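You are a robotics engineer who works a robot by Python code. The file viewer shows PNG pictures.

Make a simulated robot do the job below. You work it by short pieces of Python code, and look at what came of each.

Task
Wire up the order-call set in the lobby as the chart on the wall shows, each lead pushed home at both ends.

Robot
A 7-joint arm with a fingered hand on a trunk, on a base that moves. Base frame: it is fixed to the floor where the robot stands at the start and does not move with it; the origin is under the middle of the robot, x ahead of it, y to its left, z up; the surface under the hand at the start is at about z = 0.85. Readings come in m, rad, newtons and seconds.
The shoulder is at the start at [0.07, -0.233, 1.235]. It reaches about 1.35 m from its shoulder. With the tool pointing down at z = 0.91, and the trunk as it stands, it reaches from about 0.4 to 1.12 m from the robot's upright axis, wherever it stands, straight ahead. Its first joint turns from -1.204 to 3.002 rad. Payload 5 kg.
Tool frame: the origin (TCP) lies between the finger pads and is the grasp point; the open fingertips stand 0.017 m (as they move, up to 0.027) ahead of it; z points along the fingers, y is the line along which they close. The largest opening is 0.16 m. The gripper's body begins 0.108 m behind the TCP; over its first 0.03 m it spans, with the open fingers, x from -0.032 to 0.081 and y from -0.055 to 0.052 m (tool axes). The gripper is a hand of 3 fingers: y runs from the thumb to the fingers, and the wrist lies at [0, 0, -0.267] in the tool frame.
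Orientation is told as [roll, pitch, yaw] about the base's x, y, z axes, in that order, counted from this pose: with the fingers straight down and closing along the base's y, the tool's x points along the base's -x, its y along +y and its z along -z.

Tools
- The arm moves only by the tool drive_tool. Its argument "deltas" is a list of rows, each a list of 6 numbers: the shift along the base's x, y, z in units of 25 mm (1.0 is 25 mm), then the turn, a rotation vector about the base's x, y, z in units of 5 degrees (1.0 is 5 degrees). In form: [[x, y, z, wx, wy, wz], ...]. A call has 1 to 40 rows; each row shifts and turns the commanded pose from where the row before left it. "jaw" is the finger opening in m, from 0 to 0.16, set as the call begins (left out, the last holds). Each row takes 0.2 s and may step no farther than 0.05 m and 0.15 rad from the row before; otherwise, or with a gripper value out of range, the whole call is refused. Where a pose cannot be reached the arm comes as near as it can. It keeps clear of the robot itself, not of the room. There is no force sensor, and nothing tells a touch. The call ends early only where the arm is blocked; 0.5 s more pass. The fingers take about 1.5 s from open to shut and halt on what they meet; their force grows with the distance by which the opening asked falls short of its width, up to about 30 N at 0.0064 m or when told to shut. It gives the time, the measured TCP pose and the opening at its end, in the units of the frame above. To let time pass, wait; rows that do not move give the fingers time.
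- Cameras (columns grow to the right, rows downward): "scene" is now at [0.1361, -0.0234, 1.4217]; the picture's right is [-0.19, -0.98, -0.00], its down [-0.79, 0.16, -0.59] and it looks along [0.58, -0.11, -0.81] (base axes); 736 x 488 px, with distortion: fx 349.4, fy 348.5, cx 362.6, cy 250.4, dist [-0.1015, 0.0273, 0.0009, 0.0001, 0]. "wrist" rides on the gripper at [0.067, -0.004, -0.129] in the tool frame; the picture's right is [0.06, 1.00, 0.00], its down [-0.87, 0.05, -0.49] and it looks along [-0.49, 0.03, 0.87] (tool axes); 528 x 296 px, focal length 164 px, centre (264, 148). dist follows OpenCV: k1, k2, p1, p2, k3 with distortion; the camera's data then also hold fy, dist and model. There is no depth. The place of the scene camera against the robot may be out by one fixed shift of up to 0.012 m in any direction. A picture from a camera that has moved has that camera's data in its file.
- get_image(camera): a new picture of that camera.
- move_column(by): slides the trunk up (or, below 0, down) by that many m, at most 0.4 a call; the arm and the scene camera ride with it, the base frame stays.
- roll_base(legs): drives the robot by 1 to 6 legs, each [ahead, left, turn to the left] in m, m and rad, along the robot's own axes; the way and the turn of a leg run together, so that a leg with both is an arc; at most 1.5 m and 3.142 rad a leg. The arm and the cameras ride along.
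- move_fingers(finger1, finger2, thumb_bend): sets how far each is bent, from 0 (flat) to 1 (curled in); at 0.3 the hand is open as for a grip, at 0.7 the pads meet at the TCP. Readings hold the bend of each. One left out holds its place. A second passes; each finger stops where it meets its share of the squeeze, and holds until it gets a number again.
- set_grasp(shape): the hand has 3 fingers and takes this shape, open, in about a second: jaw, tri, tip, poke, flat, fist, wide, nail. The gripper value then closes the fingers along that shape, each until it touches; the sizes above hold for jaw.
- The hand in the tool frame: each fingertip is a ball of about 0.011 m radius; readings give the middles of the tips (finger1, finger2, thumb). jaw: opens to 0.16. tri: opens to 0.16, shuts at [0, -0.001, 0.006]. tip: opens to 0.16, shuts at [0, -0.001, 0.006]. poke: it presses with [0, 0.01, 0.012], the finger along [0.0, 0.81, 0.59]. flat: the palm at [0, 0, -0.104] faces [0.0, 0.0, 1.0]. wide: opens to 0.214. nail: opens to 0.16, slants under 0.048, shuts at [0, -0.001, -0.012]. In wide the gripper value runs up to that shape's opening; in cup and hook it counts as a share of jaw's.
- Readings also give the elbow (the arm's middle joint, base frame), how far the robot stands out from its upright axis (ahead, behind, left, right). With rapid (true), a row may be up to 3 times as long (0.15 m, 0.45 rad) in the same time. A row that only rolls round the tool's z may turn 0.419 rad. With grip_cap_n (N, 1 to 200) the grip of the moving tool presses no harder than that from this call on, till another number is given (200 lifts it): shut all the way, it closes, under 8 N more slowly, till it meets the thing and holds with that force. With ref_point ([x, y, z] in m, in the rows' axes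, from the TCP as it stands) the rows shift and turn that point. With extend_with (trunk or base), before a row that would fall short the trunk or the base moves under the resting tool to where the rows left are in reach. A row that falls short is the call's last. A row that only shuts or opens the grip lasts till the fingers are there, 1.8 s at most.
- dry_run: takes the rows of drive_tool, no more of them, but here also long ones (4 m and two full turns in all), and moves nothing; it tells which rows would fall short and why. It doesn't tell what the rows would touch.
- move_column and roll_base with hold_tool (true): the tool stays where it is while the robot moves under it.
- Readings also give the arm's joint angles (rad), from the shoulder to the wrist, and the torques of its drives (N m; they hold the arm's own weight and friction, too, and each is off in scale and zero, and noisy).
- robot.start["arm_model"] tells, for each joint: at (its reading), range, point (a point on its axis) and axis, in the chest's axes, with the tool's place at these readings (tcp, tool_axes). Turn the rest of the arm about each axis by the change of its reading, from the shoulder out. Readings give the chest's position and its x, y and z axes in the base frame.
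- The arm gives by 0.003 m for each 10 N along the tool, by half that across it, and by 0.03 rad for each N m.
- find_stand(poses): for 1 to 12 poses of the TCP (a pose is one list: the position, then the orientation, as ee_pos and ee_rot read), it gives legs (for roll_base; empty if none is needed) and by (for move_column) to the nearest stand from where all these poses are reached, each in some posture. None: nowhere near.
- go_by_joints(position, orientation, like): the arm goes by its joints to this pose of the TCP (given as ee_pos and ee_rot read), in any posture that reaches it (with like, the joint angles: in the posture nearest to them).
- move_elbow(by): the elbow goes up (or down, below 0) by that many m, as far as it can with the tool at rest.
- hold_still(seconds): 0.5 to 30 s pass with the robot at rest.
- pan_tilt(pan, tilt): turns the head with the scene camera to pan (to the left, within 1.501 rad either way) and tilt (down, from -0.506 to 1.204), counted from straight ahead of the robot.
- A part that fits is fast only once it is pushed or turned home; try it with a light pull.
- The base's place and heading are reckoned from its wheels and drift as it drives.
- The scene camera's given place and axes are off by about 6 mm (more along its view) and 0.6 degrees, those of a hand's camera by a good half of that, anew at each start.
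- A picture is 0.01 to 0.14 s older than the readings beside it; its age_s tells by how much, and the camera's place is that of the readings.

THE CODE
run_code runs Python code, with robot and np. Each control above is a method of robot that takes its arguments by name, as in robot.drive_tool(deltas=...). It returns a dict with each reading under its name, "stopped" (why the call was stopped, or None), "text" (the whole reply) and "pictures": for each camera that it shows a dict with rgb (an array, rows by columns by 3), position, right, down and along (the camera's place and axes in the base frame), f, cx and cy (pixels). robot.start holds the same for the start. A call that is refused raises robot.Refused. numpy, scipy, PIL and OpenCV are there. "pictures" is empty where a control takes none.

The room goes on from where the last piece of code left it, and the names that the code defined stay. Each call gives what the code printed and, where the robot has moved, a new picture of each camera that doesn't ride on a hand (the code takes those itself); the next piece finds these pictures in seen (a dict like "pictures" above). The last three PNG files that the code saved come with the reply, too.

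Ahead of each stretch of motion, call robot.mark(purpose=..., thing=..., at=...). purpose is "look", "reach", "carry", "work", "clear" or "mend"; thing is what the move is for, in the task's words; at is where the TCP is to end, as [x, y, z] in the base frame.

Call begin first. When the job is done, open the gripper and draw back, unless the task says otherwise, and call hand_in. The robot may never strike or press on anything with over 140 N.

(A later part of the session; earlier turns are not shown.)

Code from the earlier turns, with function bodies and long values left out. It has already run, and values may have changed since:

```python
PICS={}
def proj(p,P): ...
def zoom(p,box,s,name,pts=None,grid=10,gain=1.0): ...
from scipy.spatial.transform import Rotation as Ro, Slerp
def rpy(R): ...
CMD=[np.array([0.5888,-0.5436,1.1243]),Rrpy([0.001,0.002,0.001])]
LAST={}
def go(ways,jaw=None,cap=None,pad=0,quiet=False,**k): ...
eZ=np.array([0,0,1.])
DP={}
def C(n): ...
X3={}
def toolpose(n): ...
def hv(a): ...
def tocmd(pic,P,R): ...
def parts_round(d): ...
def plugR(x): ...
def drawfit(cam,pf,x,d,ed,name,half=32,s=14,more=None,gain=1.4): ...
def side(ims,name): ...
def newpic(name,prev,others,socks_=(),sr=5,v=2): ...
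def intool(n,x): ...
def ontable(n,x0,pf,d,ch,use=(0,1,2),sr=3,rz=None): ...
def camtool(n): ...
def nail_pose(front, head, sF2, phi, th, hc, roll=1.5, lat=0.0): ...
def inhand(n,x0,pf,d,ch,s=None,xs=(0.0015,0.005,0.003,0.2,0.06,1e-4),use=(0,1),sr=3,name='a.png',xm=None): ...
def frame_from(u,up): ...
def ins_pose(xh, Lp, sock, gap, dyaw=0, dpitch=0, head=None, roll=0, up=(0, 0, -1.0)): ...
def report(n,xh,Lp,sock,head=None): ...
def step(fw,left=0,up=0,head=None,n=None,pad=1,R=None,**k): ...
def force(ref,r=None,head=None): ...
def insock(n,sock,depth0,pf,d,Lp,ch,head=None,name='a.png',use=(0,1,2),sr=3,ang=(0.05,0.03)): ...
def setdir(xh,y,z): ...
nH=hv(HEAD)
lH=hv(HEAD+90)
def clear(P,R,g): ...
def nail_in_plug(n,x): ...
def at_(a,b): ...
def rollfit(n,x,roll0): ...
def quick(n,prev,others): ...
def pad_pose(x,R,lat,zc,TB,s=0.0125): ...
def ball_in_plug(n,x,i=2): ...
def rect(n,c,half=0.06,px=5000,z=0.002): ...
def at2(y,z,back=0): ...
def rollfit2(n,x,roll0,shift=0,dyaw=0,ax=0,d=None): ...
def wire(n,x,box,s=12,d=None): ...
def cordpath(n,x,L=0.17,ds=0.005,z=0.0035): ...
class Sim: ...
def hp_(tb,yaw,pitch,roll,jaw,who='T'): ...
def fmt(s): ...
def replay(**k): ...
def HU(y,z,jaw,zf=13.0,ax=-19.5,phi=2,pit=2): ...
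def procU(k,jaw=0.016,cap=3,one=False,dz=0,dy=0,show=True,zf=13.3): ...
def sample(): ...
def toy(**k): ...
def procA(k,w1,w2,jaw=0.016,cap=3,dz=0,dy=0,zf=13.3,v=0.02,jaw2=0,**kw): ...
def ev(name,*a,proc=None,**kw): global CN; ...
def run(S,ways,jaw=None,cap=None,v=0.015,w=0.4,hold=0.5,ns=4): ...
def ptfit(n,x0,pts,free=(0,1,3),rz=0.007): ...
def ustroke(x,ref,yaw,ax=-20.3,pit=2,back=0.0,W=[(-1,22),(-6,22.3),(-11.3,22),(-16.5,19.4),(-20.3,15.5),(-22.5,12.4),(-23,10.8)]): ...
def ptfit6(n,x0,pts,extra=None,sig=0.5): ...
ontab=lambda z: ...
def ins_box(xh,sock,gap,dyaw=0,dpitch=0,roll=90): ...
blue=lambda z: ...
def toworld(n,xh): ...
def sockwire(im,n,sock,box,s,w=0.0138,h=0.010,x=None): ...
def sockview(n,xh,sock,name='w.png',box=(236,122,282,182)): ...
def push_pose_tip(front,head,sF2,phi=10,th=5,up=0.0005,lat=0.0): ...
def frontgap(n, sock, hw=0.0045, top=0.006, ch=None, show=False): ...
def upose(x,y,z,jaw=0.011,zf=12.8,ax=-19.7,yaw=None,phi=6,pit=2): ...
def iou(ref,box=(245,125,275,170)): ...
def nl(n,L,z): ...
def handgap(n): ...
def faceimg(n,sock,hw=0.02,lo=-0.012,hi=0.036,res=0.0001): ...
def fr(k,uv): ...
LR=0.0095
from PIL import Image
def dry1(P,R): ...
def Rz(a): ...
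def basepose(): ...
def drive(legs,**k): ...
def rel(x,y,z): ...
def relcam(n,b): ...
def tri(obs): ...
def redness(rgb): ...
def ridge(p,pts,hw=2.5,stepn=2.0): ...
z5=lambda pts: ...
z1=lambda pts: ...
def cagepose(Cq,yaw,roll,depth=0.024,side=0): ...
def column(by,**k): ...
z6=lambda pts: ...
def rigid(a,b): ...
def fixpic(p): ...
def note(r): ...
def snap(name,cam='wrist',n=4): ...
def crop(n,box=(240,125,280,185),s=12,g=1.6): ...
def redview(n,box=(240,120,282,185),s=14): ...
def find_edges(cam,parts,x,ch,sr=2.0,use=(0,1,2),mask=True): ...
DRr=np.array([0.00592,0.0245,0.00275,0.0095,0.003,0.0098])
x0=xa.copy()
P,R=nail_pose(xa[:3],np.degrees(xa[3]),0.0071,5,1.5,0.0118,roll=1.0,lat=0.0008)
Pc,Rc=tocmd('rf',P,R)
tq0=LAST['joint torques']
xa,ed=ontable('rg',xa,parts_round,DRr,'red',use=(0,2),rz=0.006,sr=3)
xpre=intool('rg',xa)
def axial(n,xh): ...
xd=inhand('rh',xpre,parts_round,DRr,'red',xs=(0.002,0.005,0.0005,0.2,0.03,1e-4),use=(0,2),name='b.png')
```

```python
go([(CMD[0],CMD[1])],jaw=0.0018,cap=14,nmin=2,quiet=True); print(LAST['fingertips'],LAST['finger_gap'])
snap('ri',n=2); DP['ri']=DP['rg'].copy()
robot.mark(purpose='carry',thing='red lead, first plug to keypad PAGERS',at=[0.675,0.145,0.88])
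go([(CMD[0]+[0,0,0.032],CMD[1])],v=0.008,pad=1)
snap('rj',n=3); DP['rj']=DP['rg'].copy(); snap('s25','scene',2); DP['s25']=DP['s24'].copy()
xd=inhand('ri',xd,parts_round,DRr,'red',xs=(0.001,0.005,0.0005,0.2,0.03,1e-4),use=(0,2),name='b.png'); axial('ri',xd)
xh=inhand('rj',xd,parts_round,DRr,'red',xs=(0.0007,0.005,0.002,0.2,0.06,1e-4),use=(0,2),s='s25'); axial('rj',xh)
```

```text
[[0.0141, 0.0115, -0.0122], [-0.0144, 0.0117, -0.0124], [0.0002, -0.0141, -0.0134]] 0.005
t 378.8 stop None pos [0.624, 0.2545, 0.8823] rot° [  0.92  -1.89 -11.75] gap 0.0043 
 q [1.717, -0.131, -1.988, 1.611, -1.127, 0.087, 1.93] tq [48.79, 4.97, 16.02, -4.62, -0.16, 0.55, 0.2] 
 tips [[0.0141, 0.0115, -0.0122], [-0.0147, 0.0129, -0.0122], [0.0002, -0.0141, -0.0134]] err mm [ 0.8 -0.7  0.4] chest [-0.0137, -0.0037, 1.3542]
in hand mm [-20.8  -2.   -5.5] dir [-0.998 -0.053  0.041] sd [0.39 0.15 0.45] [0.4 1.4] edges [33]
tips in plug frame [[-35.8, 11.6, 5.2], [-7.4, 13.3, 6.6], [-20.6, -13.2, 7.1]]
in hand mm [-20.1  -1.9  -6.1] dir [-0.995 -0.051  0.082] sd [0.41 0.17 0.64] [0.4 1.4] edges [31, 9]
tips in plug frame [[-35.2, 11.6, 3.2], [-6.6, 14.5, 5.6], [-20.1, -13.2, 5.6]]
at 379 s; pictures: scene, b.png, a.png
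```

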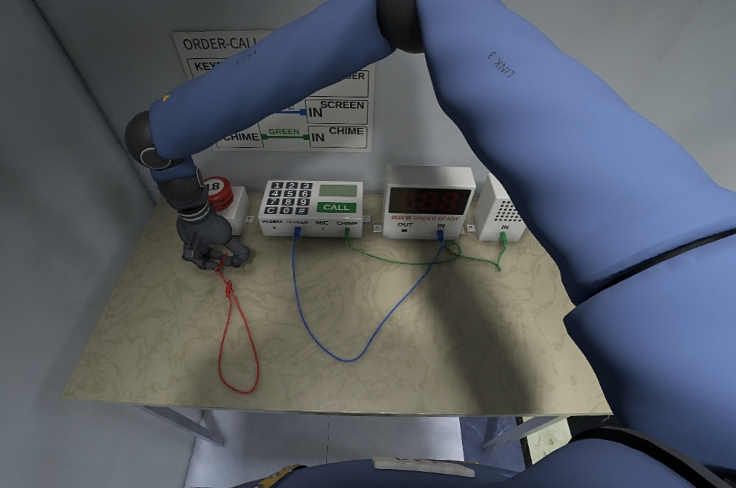

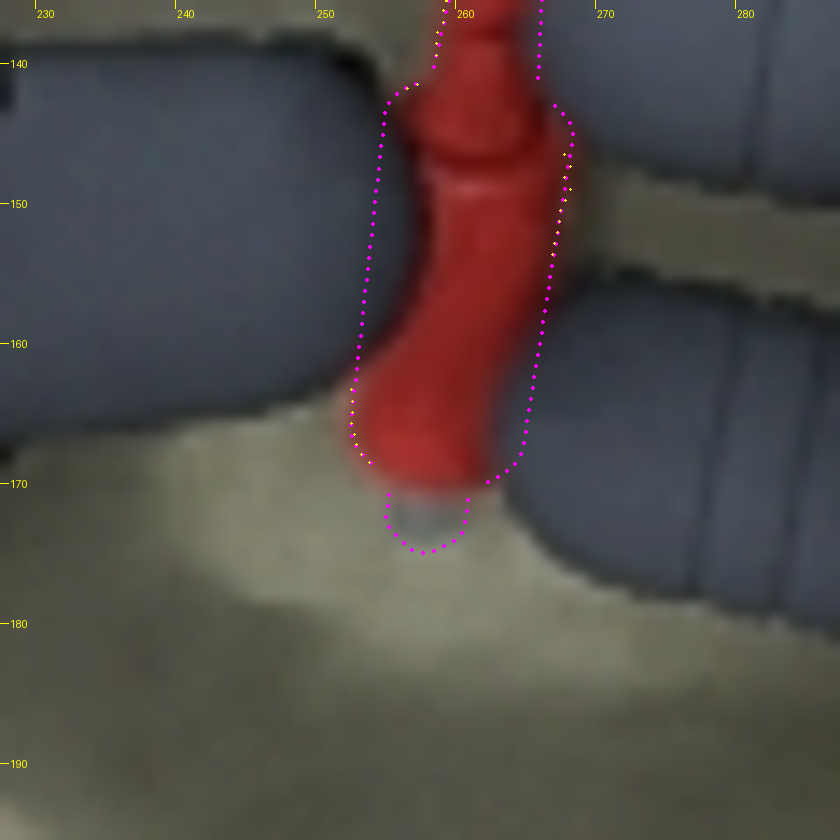

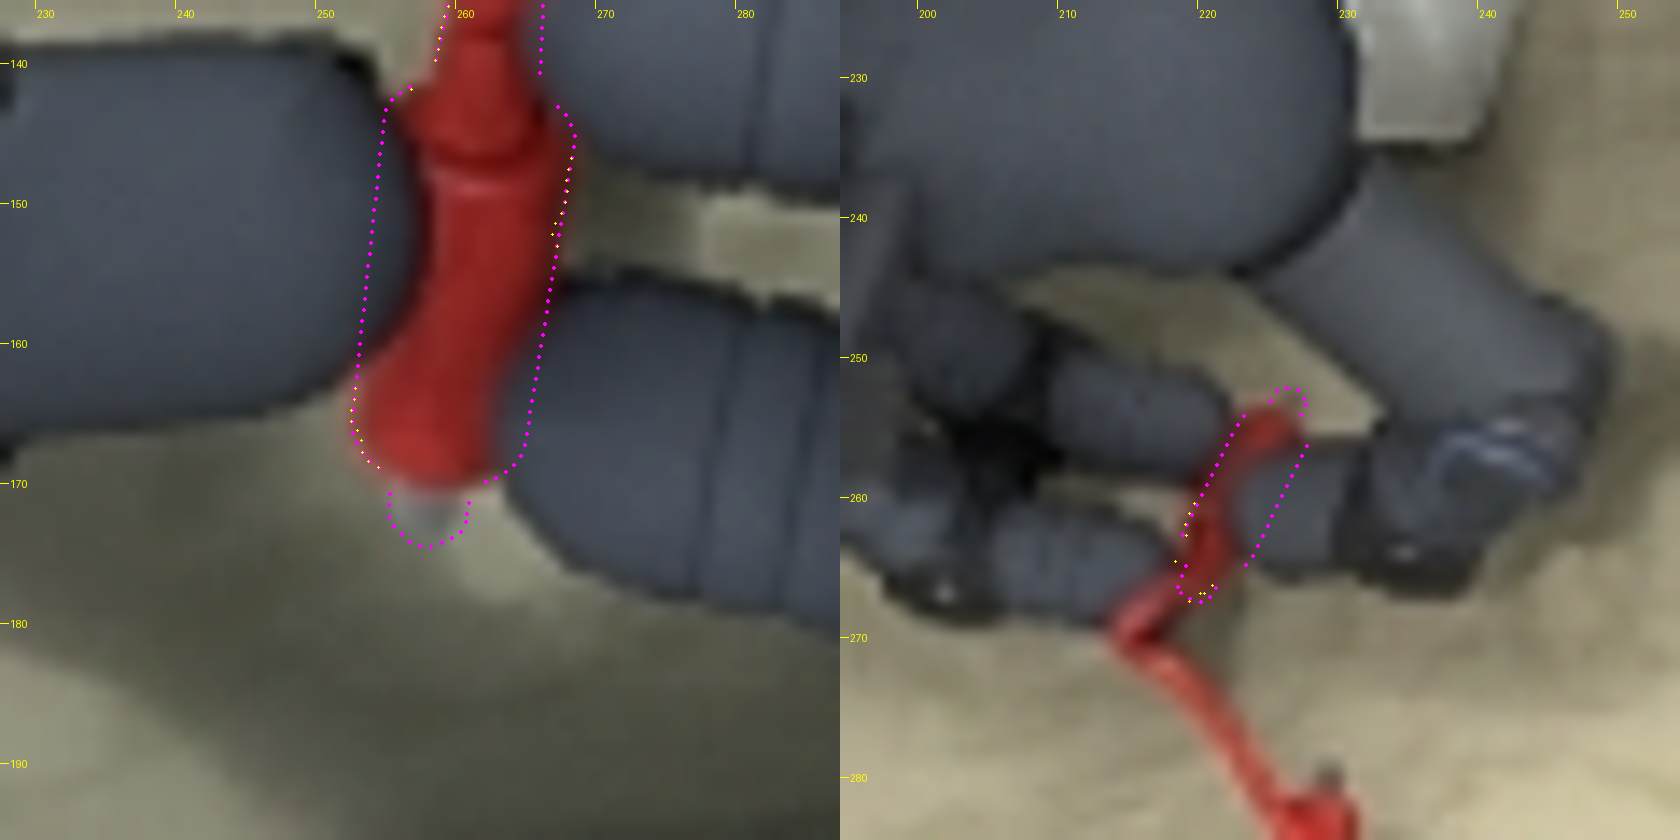

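```python
xh=setdir(np.r_[-0.0208,-0.002,-0.0051,xh[3:]],-0.053,0.045)
sock=X3['pagers'].copy()
P,R=ins_pose(xh,LR,sock,0.015,roll=-8); Pc,Rc=tocmd('rg',P,R); print(Pc,np.degrees(rpy(Rc)))
print([clear(ins_pose(xh,LR,sock,g,roll=-8)[0],R,0.004) for g in (0.015,0,-0.005)])
W=[(np.array([0.632,0.21,0.90]),Slerp([0,1],Ro.from_matrix([CMD[1],Rc]))(0.5).as_matrix()),(Pc-0.022*nH+0.008*lH+[0,0,0.008],Rc),(Pc,Rc)]
go(W,v=0.014,smooth=2,pad=1)
newpic('pa','rg',['s23','s2','k2a','b2a'],['pagers'],v=1); sock=X3['pagers'].copy()
x_=inhand('pa',xh,parts_round,DRr,'red',xs=(0.0005,0.005,0.001,0.2,0.03,1e-4),use=(0,1,2),name=None)
report('pa',xh,LR,sock); report('pa',x_,LR,sock)
c=camtool('pa'); pv,Rv=toolpose('pa')
drawfit(c,parts_round,x_,DRr,None,'a.png',half=42,s=12,gain=1.6,more=proj(C('pa'),[sock]))
Image.fromarray(np.clip(PICS['pa']['rgb']*1.2,0,255).astype(np.uint8)).resize((1584,888),Image.BICUBIC).save('/tmp/wr.png')
```

```text
[0.6778 0.1424 0.8796] [-8.1257 -2.1022 -4.2017]
[(np.float64(19.2), 'keypad', [-15.0, 28.0, -20.0]), (np.float64(4.2), 'keypad', [-15.0, 28.0, -20.0]), (np.float64(-0.8), 'keypad', [-15.0, 28.0, -20.0])]
t 381.5 stop None pos [0.6787, 0.1407, 0.8803] rot° [-8.31 -2.18 -4.3 ] gap 0.0043 
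 q [1.765, -0.066, -2.093, 1.595, -1.182, 0.157, 1.7] tq [49.84, 3.44, 14.61, -7.13, -0.62, 0.5, 0.19] 
 tips [[0.0141, 0.0115, -0.0122], [-0.0147, 0.0129, -0.0122], [0.0002, -0.0141, -0.0134]] err mm [ 0.9 -1.7  0.7] chest [-0.013, -0.0048, 1.357]
pa rg 4 med shift [0.4 0.5] | pa s23 51 med shift [ 0.1 -0. ] | pa s2 58 med shift [0.  0.1] | pa k2a 56 med shift [0.1 0. ] | pa b2a 14 med shift [0.5 0.2] | 
wr° [ 0.03  0.27 -0.27] wt mm [ 1.1 -1.3 -5.8] wf 0.0024 sf -0.0004 h 0.849 ± 0.0019 touch []
match med 0.16 big obs {('kscreen', 'k2b'): [-0.1, -2.7]}
   pa [0.1  0.   0.01] [-0.7 -0.3 -0.1]
tool vis [0.6788 0.1409 0.8789] [-8.14 -2.13 -4.42] tips clear mm [28.9 29.7 34.2]
in hand mm [-20.8  -1.7  -4.8] dir [-0.998 -0.046  0.039] sd [0.39 0.21 0.63] [0.5 1.3] edges [28]
tip rel socket: in -15.32 left -0.97 up -0.01 mm; yaw -0.1 pitch 0.0
tip rel socket: in -15.32 left -0.67 up -0.26 mm; yaw 0.4 pitch 0.3
at 382 s; pictures: scene, a.png, wr.png
```

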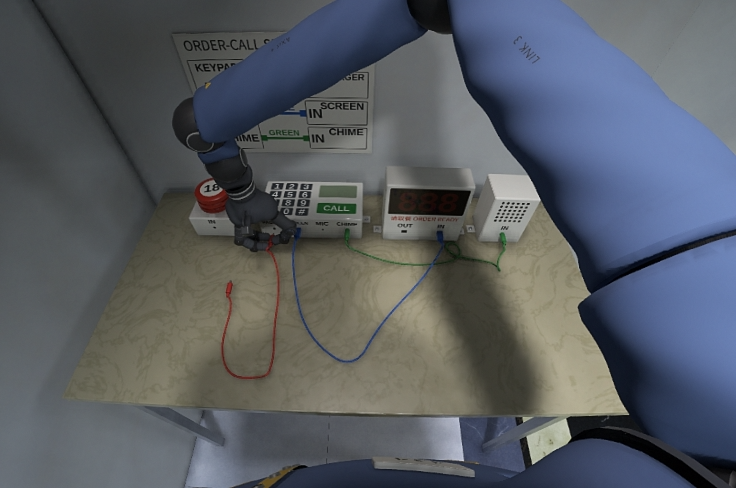

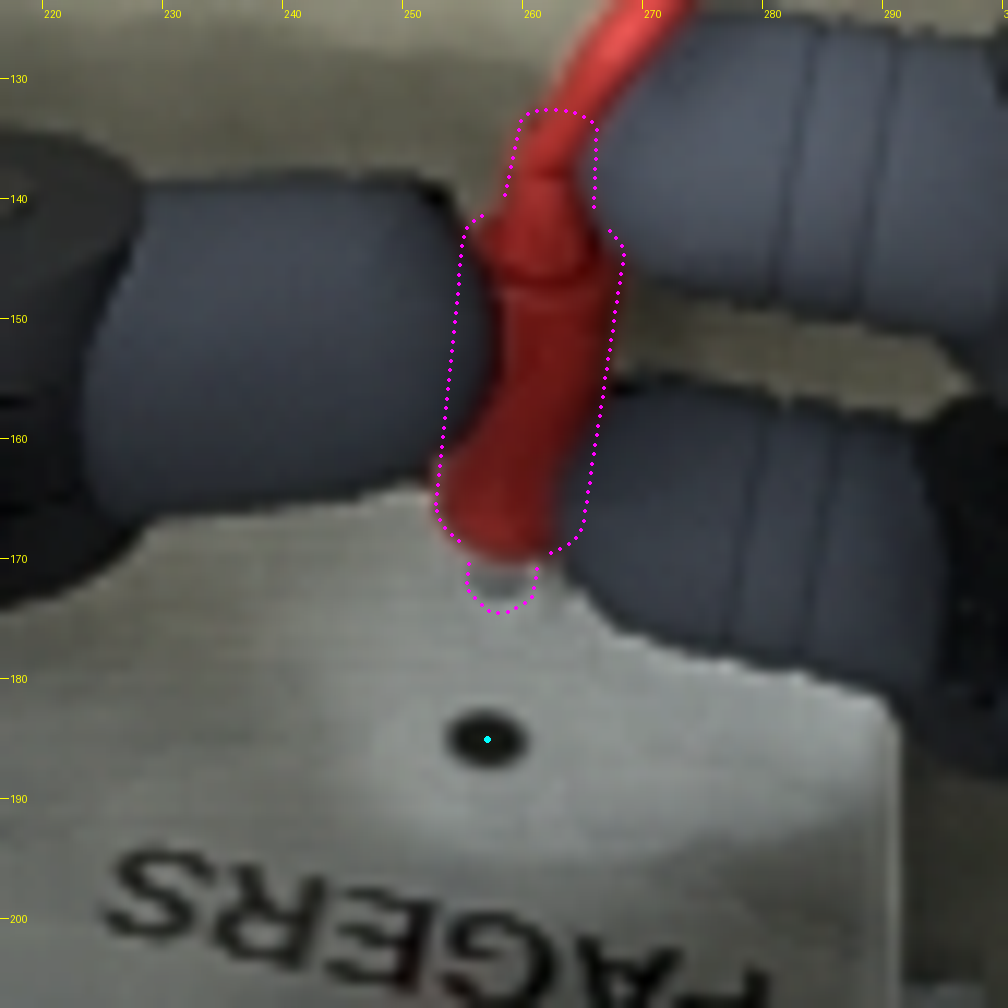

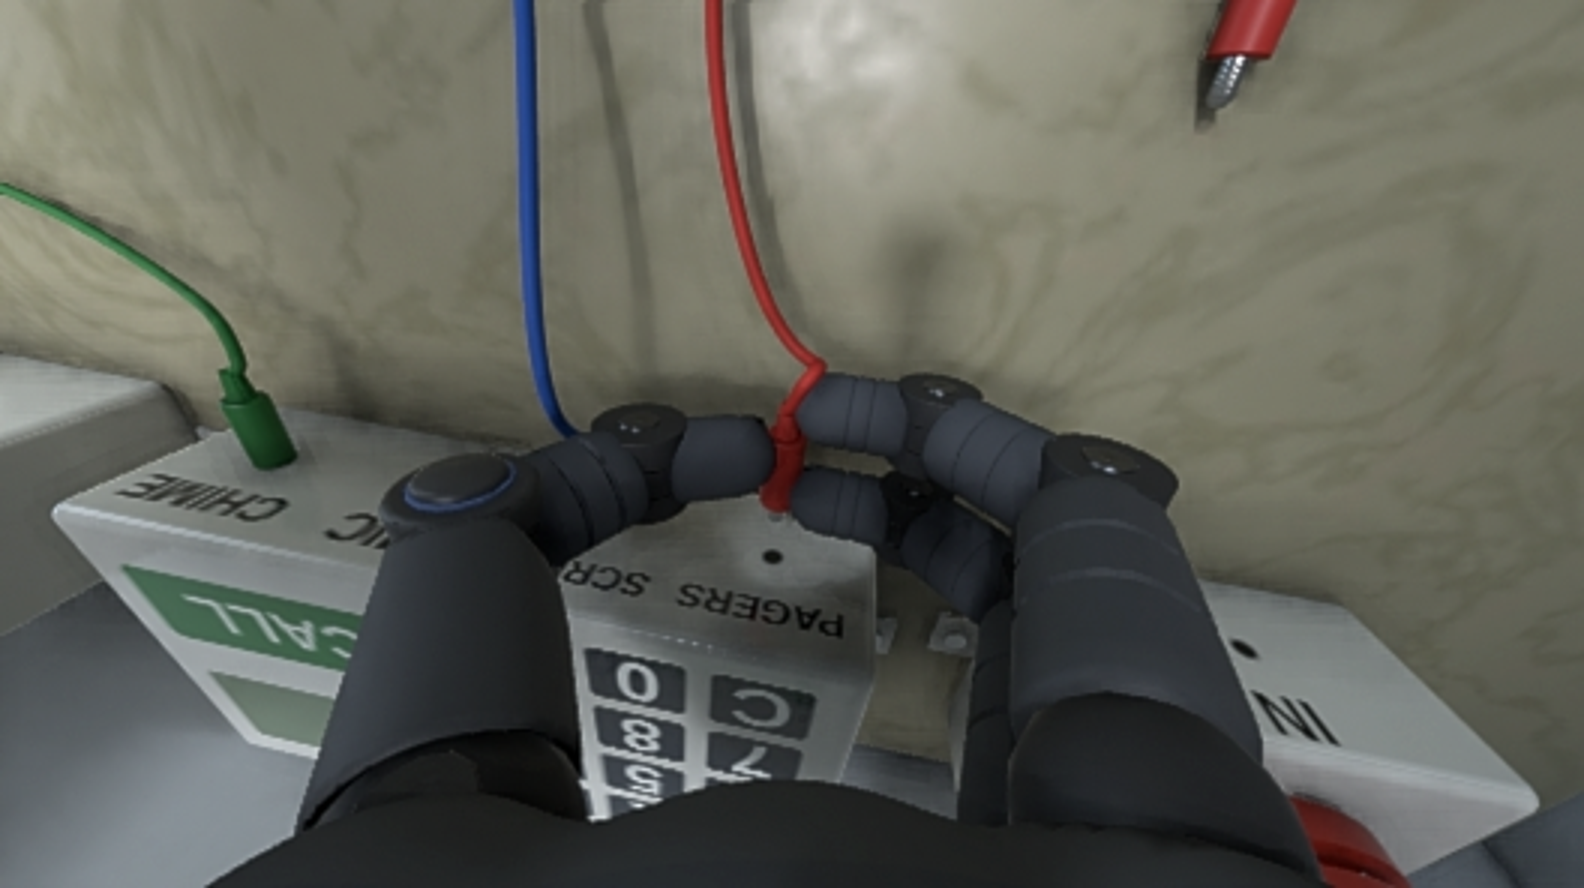

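```python
xh=x_.copy(); xh[2]=-0.005
robot.mark(purpose='work',thing='red lead, plug into keypad PAGERS',at=[0.70,0.138,0.88])
step(13.3,0.7,0.1,n=5,quiet=True)
newpic('pb','pa',['s23','k2a'],v=0)
def sockview(n,xh,sock,name='a.png',half=22,s=22,gain=1.8):
    c=camtool(n); ring=[sock+0.0032*(np.cos(a)*lH+np.sin(a)*eZ) for a in np.linspace(0,2*np.pi,16,endpoint=False)]
    return side([drawfit(c,parts_round,xh,DRr,None,None,half=half,s=s,gain=gain,more=proj(C(n),ring)),zoom(c,tuple(int(v) for v in np.r_[proj(c,xh[:3])[0]-half,proj(c,xh[:3])[0]+half]),s,None,gain=gain)],name)
report('pb',xh,LR,sock); sockview('pb',xh,sock,half=18,s=24); tq1=LAST['joint torques']
```

```text
pb pa 65 med shift [-0.5  0.1] | pb s23 38 med shift [-0.6  0. ] | pb k2a 43 med shift [-0.6  0.2] | 
tool vis [0.6913 0.1403 0.8784] [-8.17 -2.17 -4.42] tips clear mm [28.4 28.1 34.7]
tip rel socket: in -2.87 left 0.44 up -0.56 mm; yaw 0.4 pitch 0.4
at 384 s; pictures: scene, a.png
```

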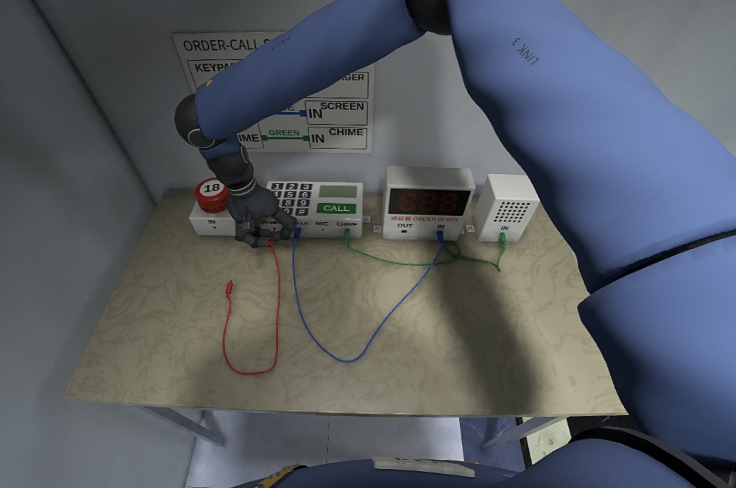

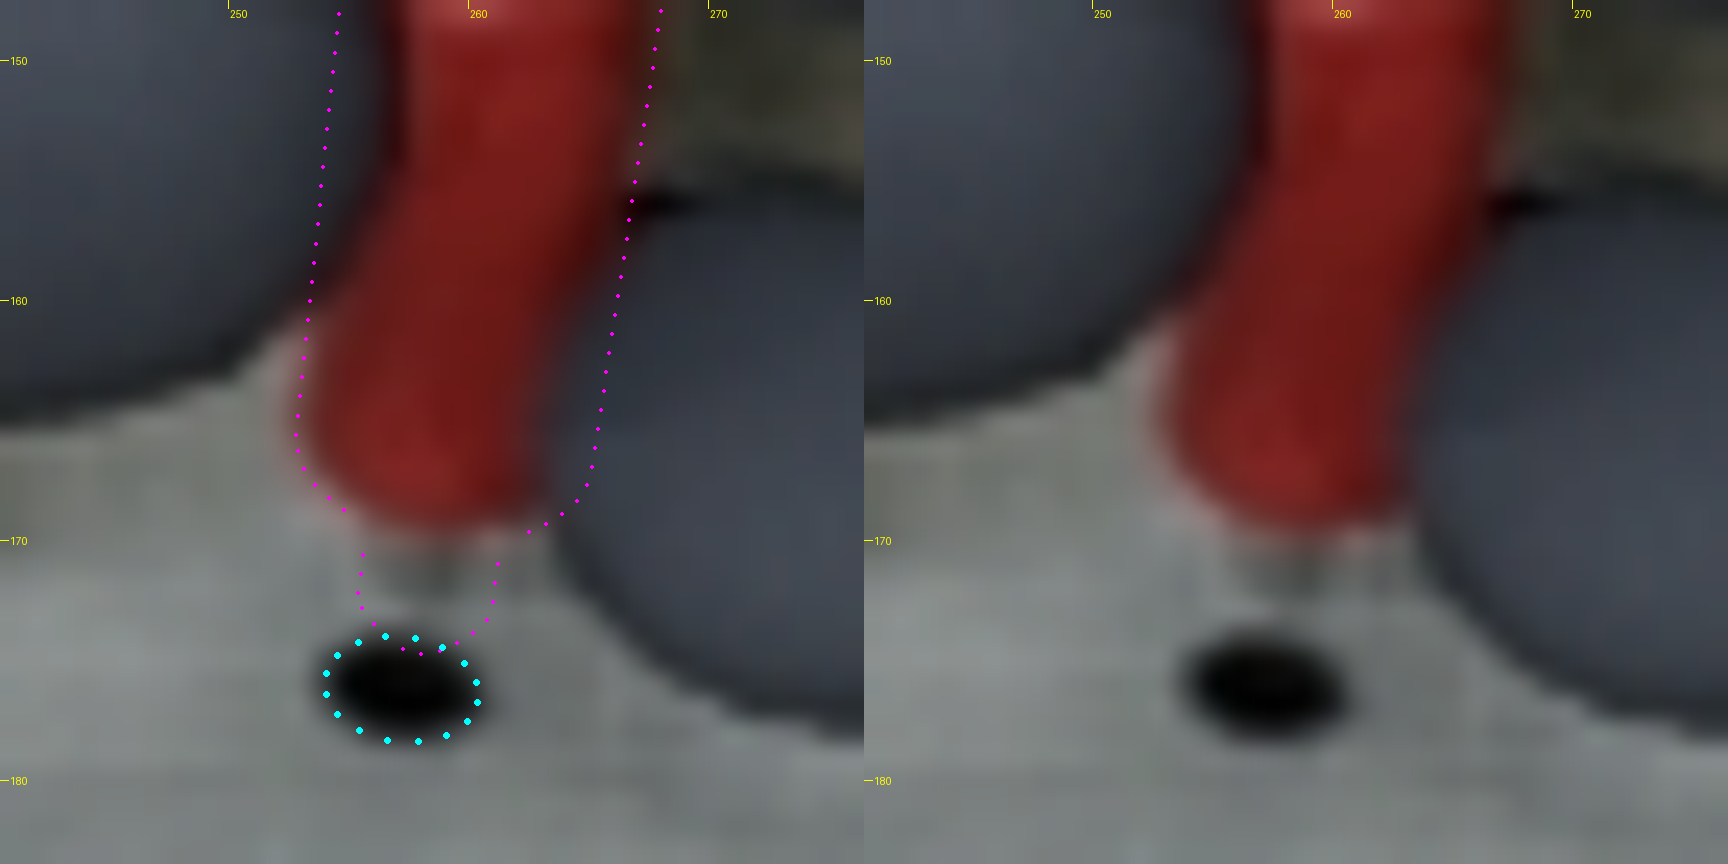

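```python
step(7.5,-0.4,0.6,n=4,quiet=True); force(tq1); print(LAST['fingertips'])
newpic('pc','pb',['s23','k2a'],v=0)
report('pc',xh,LR,sock)
x_=inhand('pc',xh,parts_round,DRr,'red',xs=(0.002,0.005,0.001,0.2,0.03,1e-4),use=(0,2),name=None); report('pc',x_,LR,sock)
sockview('pc',x_,sock,half=22,s=20)
```

```text
hand pushes: forward 5.4 left -0.4 up -2.9 N
[[0.0153, 0.0118, -0.0102], [-0.0156, 0.0132, -0.011], [-0.0003, -0.0154, -0.0142]]
pc pb 65 med shift [1.  1.2] | pc s23 34 med shift [1.1 1.1] | pc k2a 41 med shift [1.3 1.1] | 
tool vis [0.6976 0.1394 0.8804] [-8.14 -2.15 -4.3 ] tips clear mm [28.4 30.1 36.8]
tip rel socket: in 3.51 left 0.40 up 1.38 mm; yaw 0.5 pitch 0.3
in hand mm [-19.9  -2.4  -5. ] dir [-0.999 -0.039  0.03 ] sd [0.56 0.35 0.97] [0.8 1.6] edges [28]
tip rel socket: in 2.62 left -0.21 up 1.51 mm; yaw 0.9 pitch 0.7
at 388 s; pictures: scene, a.png
```

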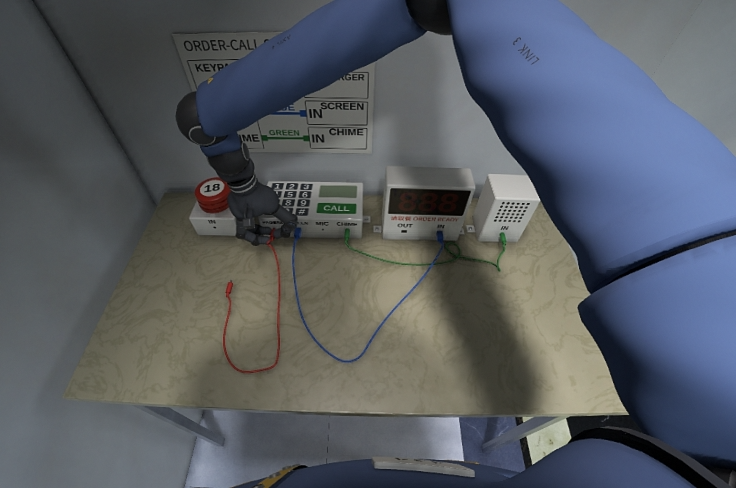

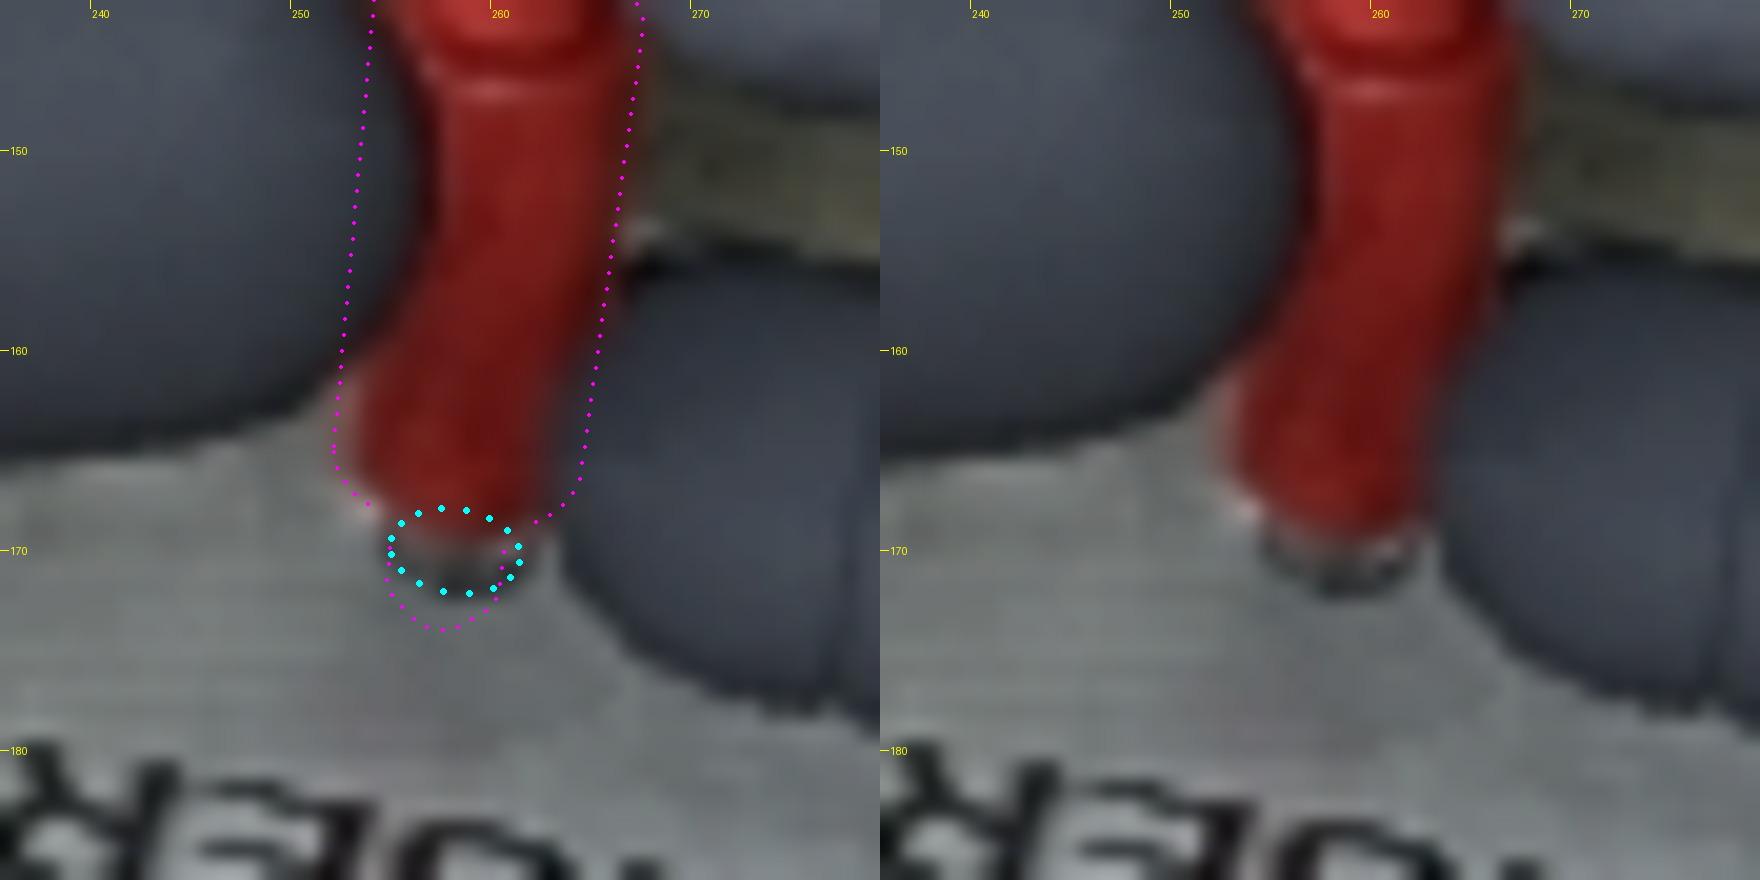

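```python
xs_=insock('pc',sock,0.0035,parts_round,DRr,LR,'red',use=(0,2))
pv,Rv=toolpose('pc'); print(clear(pv,Rv,0.004))
print(LAST['ee_pos'],CMD[0],LAST['joint torques'],tq1)
Image.fromarray(np.clip(PICS['pc']['rgb'][100:230,170:370]*1.6,0,255).astype(np.uint8)).resize((1600,1040),Image.BICUBIC).save('/tmp/wr.png')
```

```text
body front from face 6.28 mm (±0.49), yaw 1.5 pitch 0.3 tips in plug frame [[-36.3, 13.4, 3.4], [-5.5, 16.0, 5.0], [-20.1, -12.4, 11.7]]
(np.float64(0.7), 'keypad', [-15.0, 28.0, -20.0])
[0.6973, 0.1389, 0.8812] [0.6984 0.1399 0.8803] [50.92, 5.38, 12.67, -9.93, -0.76, -0.73, 0.25] [50.5, 3.97, 15.07, -5.85, -0.45, 0.49, 0.12]
at 388 s; pictures: a.png, wr.png
```

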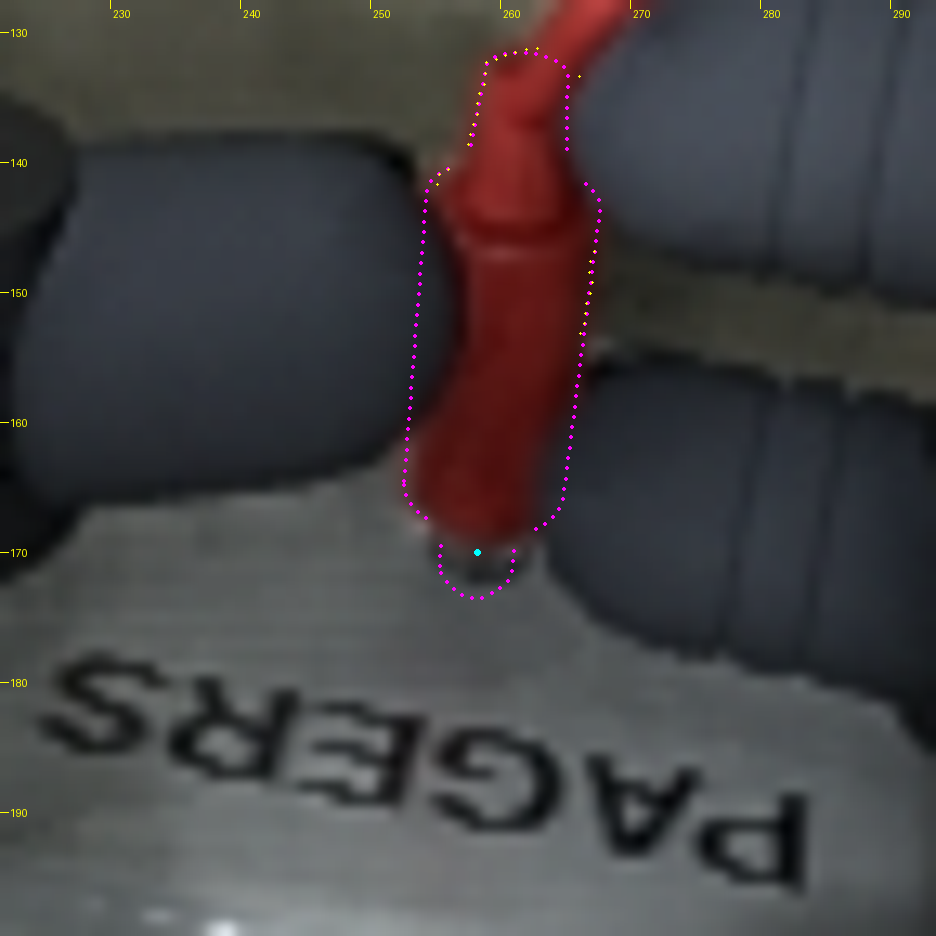

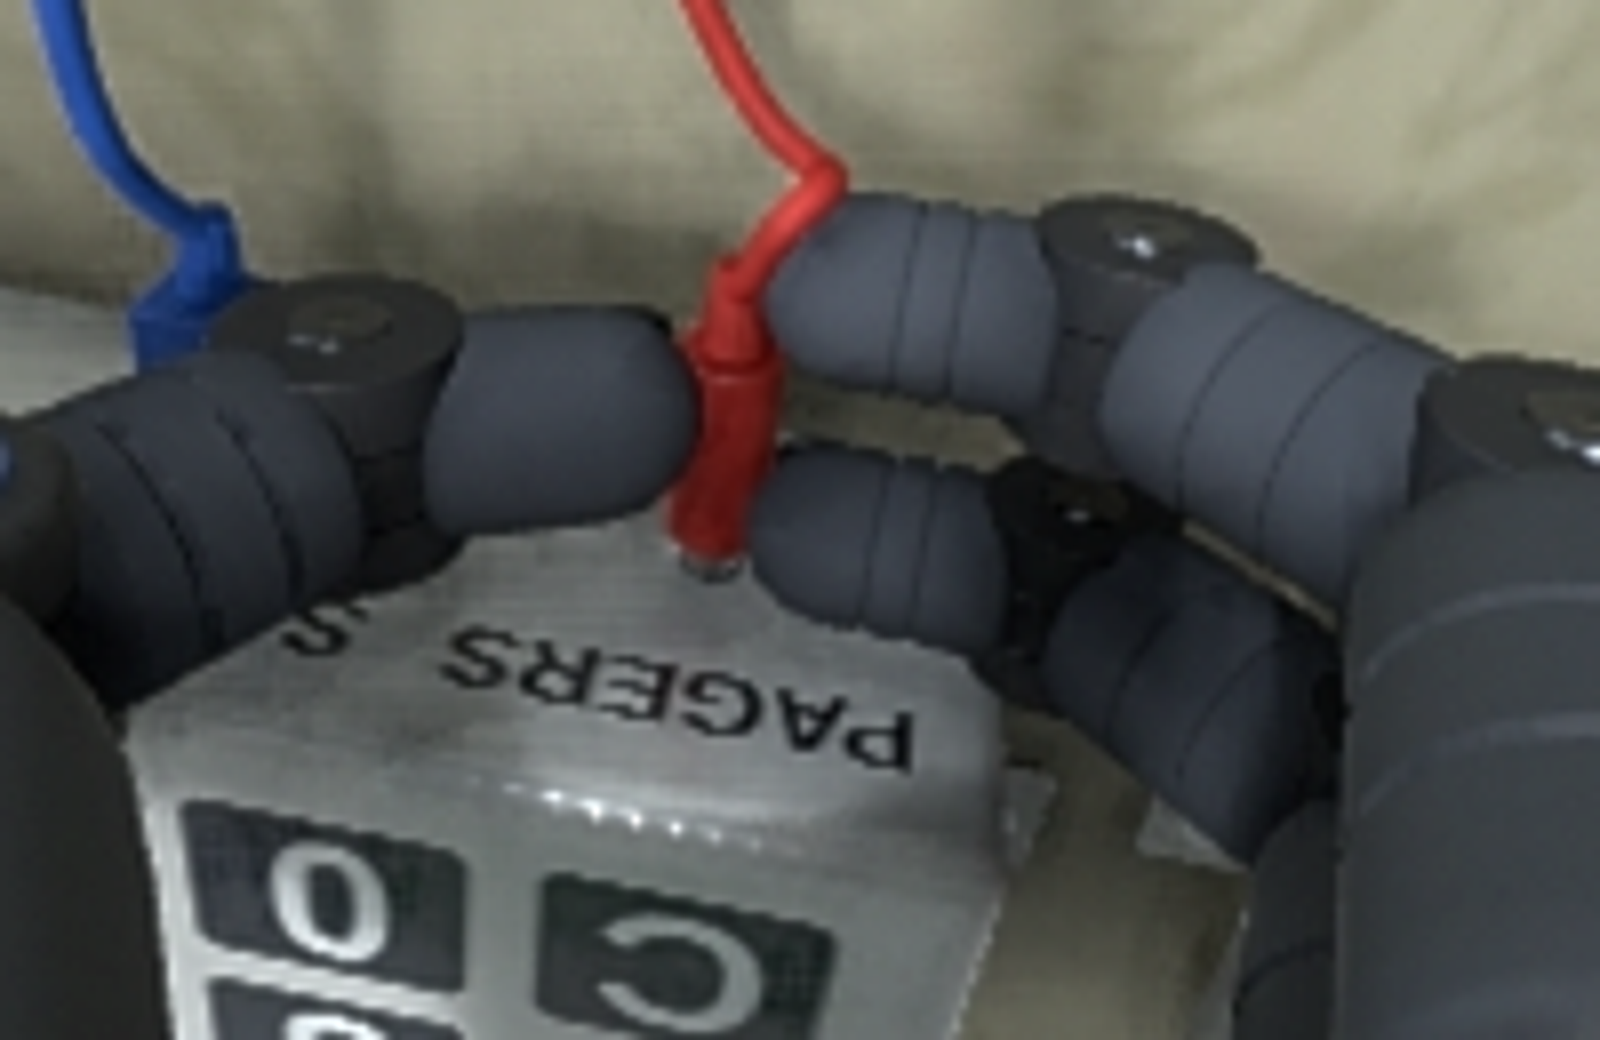

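```python
step(2.5,0,-1.0,n=3,quiet=True); force(tq1); print(LAST['fingertips'],LAST['ee_pos'],CMD[0])
newpic('pd','pc',['s23','k2a'],v=0)
report('pd',xh,LR,sock)
xs_=insock('pd',sock,0.0045,parts_round,DRr,LR,'red',use=(0,2),name=None)
x_=intool('pd',xs_); print(np.round(x_[:3]*1e3,1))
pv,Rv=toolpose('pd'); print(clear(pv,Rv,0.004)); sockview('pd',x_,sock,half=26,s=17)
```

```text
hand pushes: forward 6.6 left -0.6 up -3.6 N
[[0.0153, 0.0118, -0.0102], [-0.0152, 0.0129, -0.0119], [-0.0003, -0.0154, -0.0142]] [0.6992, 0.1391, 0.8797] [0.7009 0.1396 0.8793]
pd pc 64 med shift [ 0.  -0.4] | pd s23 33 med shift [ 0.2 -0.6] | pd k2a 42 med shift [ 0.1 -0.5] | 
tool vis [0.6997 0.1394 0.8792] [-8.13 -2.22 -4.28] tips clear mm [27.3 30.  35.7]
tip rel socket: in 5.53 left 0.68 up 0.29 mm; yaw 0.5 pitch 0.4
body front from face 5.59 mm (±0.47), yaw 1.2 pitch 0.2 tips in plug frame [[-35.1, 13.4, 2.2], [-4.7, 15.9, 4.8], [-18.8, -12.3, 10.5]]
[-19.1  -2.3  -4.7]
(np.float64(-1.3), 'keypad', [-15.0, 28.0, -20.0])
at 389 s; pictures: scene, a.png
```

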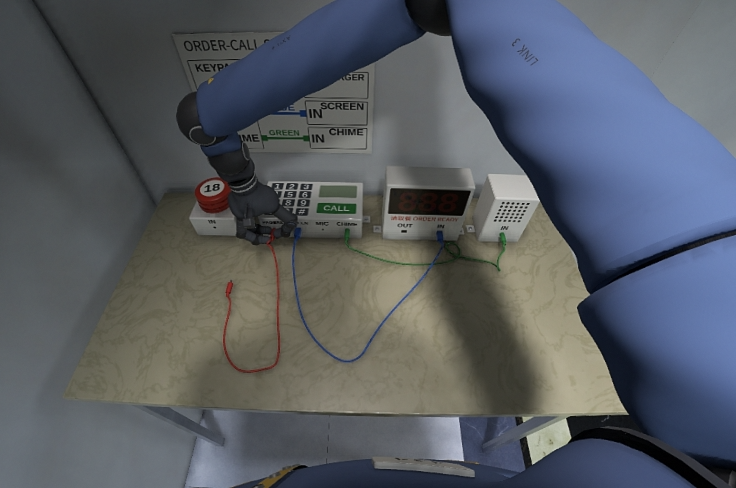

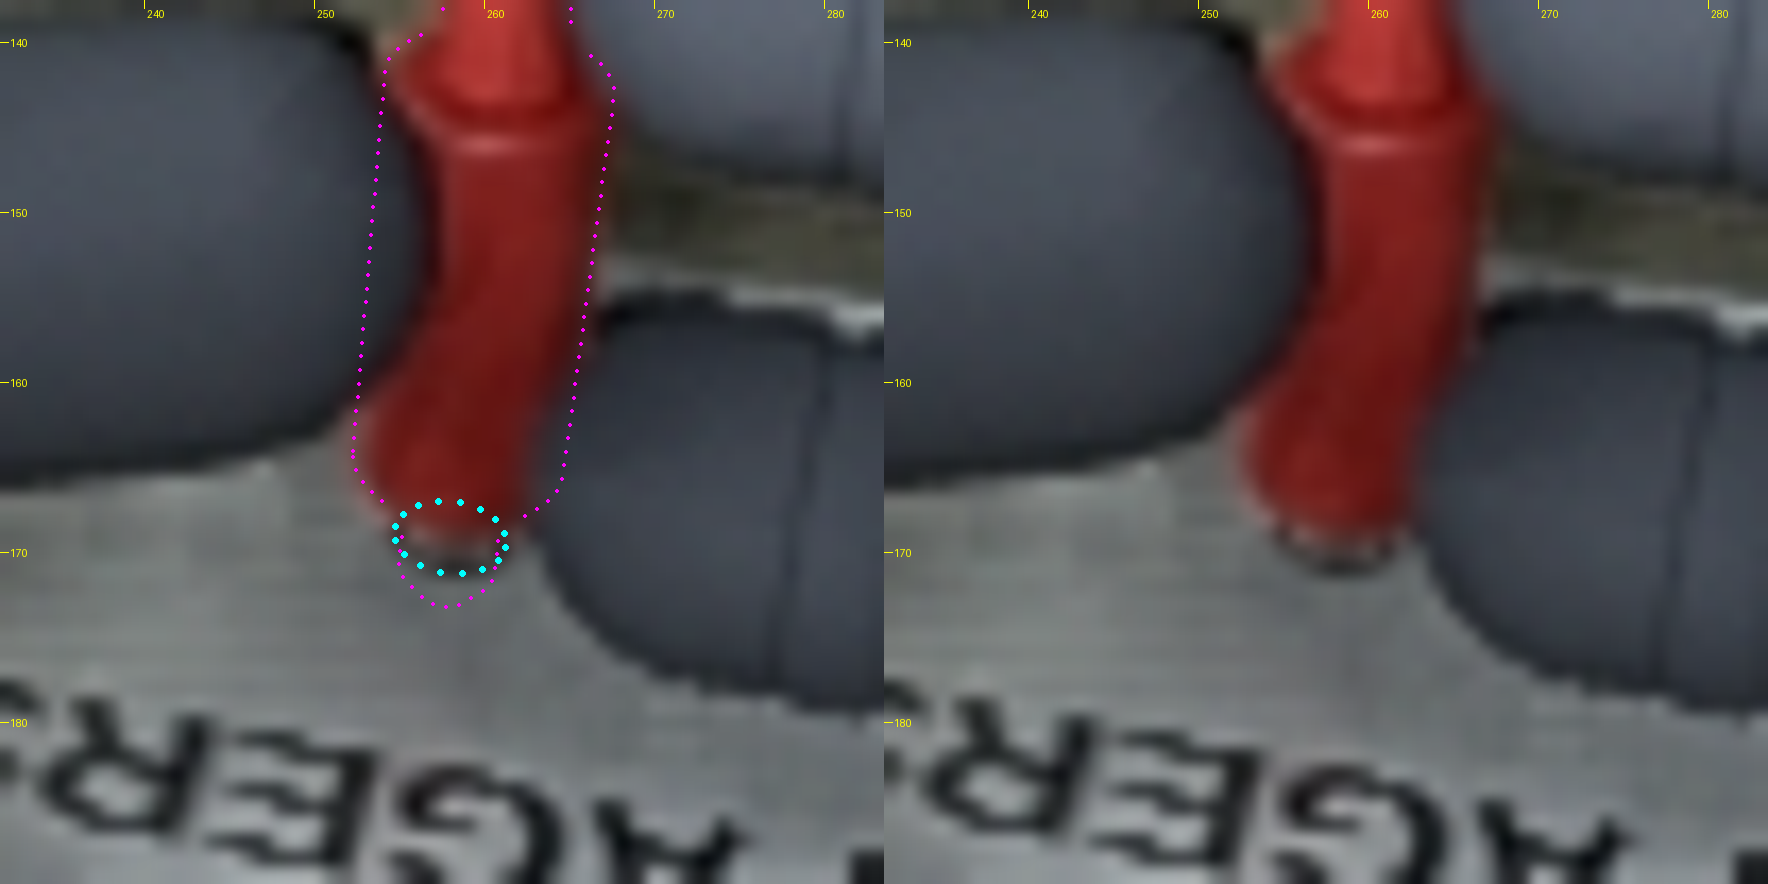

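```python
step(-2.2,-0.5,0.4,n=2,quiet=True); force(tq1)
newpic('pe','pd',['s23','k2a'],v=0); xs_=insock('pe',sock,0.004,parts_round,DRr,LR,'red',use=(0,2),name=None); report('pe',xh,LR,sock)
go([(CMD[0]-0.0035*nH,CMD[1])],jaw=0.0018,cap=5,nmin=4,pad=1,ease=False,quiet=True); force(tq1); print(LAST['fingertips'],LAST['ee_pos'],CMD[0])
newpic('pf','pe',['s23','k2a'],v=0); report('pf',xh,LR,sock)
xs_=insock('pf',sock,0.002,parts_round,DRr,LR,'red',use=(0,2),name=None,sr=4)
x_=intool('pf',xs_); print(np.round(x_[:3]*1e3,1)); sockview('pf',x_,sock,half=26,s=17)
```

```text
hand pushes: forward 2.5 left -1.3 up -1.8 N
pe pd 69 med shift [ 0.  -0.5] | pe s23 35 med shift [ 0.  -0.7] | pe k2a 40 med shift [ 0.1 -0.6] | 
tool vis [0.7    0.1393 0.8797] [-8.14 -2.24 -4.33] tips clear mm [27.8 30.5 36.2]
body front from face 5.46 mm (±0.48), yaw 1.4 pitch 0.2 tips in plug frame [[-34.8, 13.5, 2.7], [-4.4, 15.9, 5.3], [-18.6, -12.3, 11.0]]
tip rel socket: in 5.89 left 0.62 up 0.78 mm; yaw 0.5 pitch 0.4
hand pushes: forward 1.1 left -1.1 up -2.7 N
[[0.0153, 0.0118, -0.0102], [-0.015, 0.013, -0.0125], [-0.0003, -0.0154, -0.0142]] [0.6957, 0.1383, 0.8813] [0.6952 0.1399 0.8797]
pf pe 65 med shift [-0.7  0.4] | pf s23 35 med shift [-0.7  0.2] | pf k2a 41 med shift [-0.7  0.5] | 
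tool vis [0.6957 0.1391 0.8795] [-8.17 -2.18 -4.34] tips clear mm [27.6 30.8 36. ]
tip rel socket: in 1.63 left -0.09 up 0.52 mm; yaw 0.5 pitch 0.4
body front from face 9.62 mm (±0.51), yaw 2.6 pitch 0.4 tips in plug frame [[-34.6, 13.9, 2.6], [-4.4, 15.8, 5.6], [-18.9, -12.2, 10.9]]
[-19.   -1.9  -4.5]
at 391 s; pictures: scene, a.png
```

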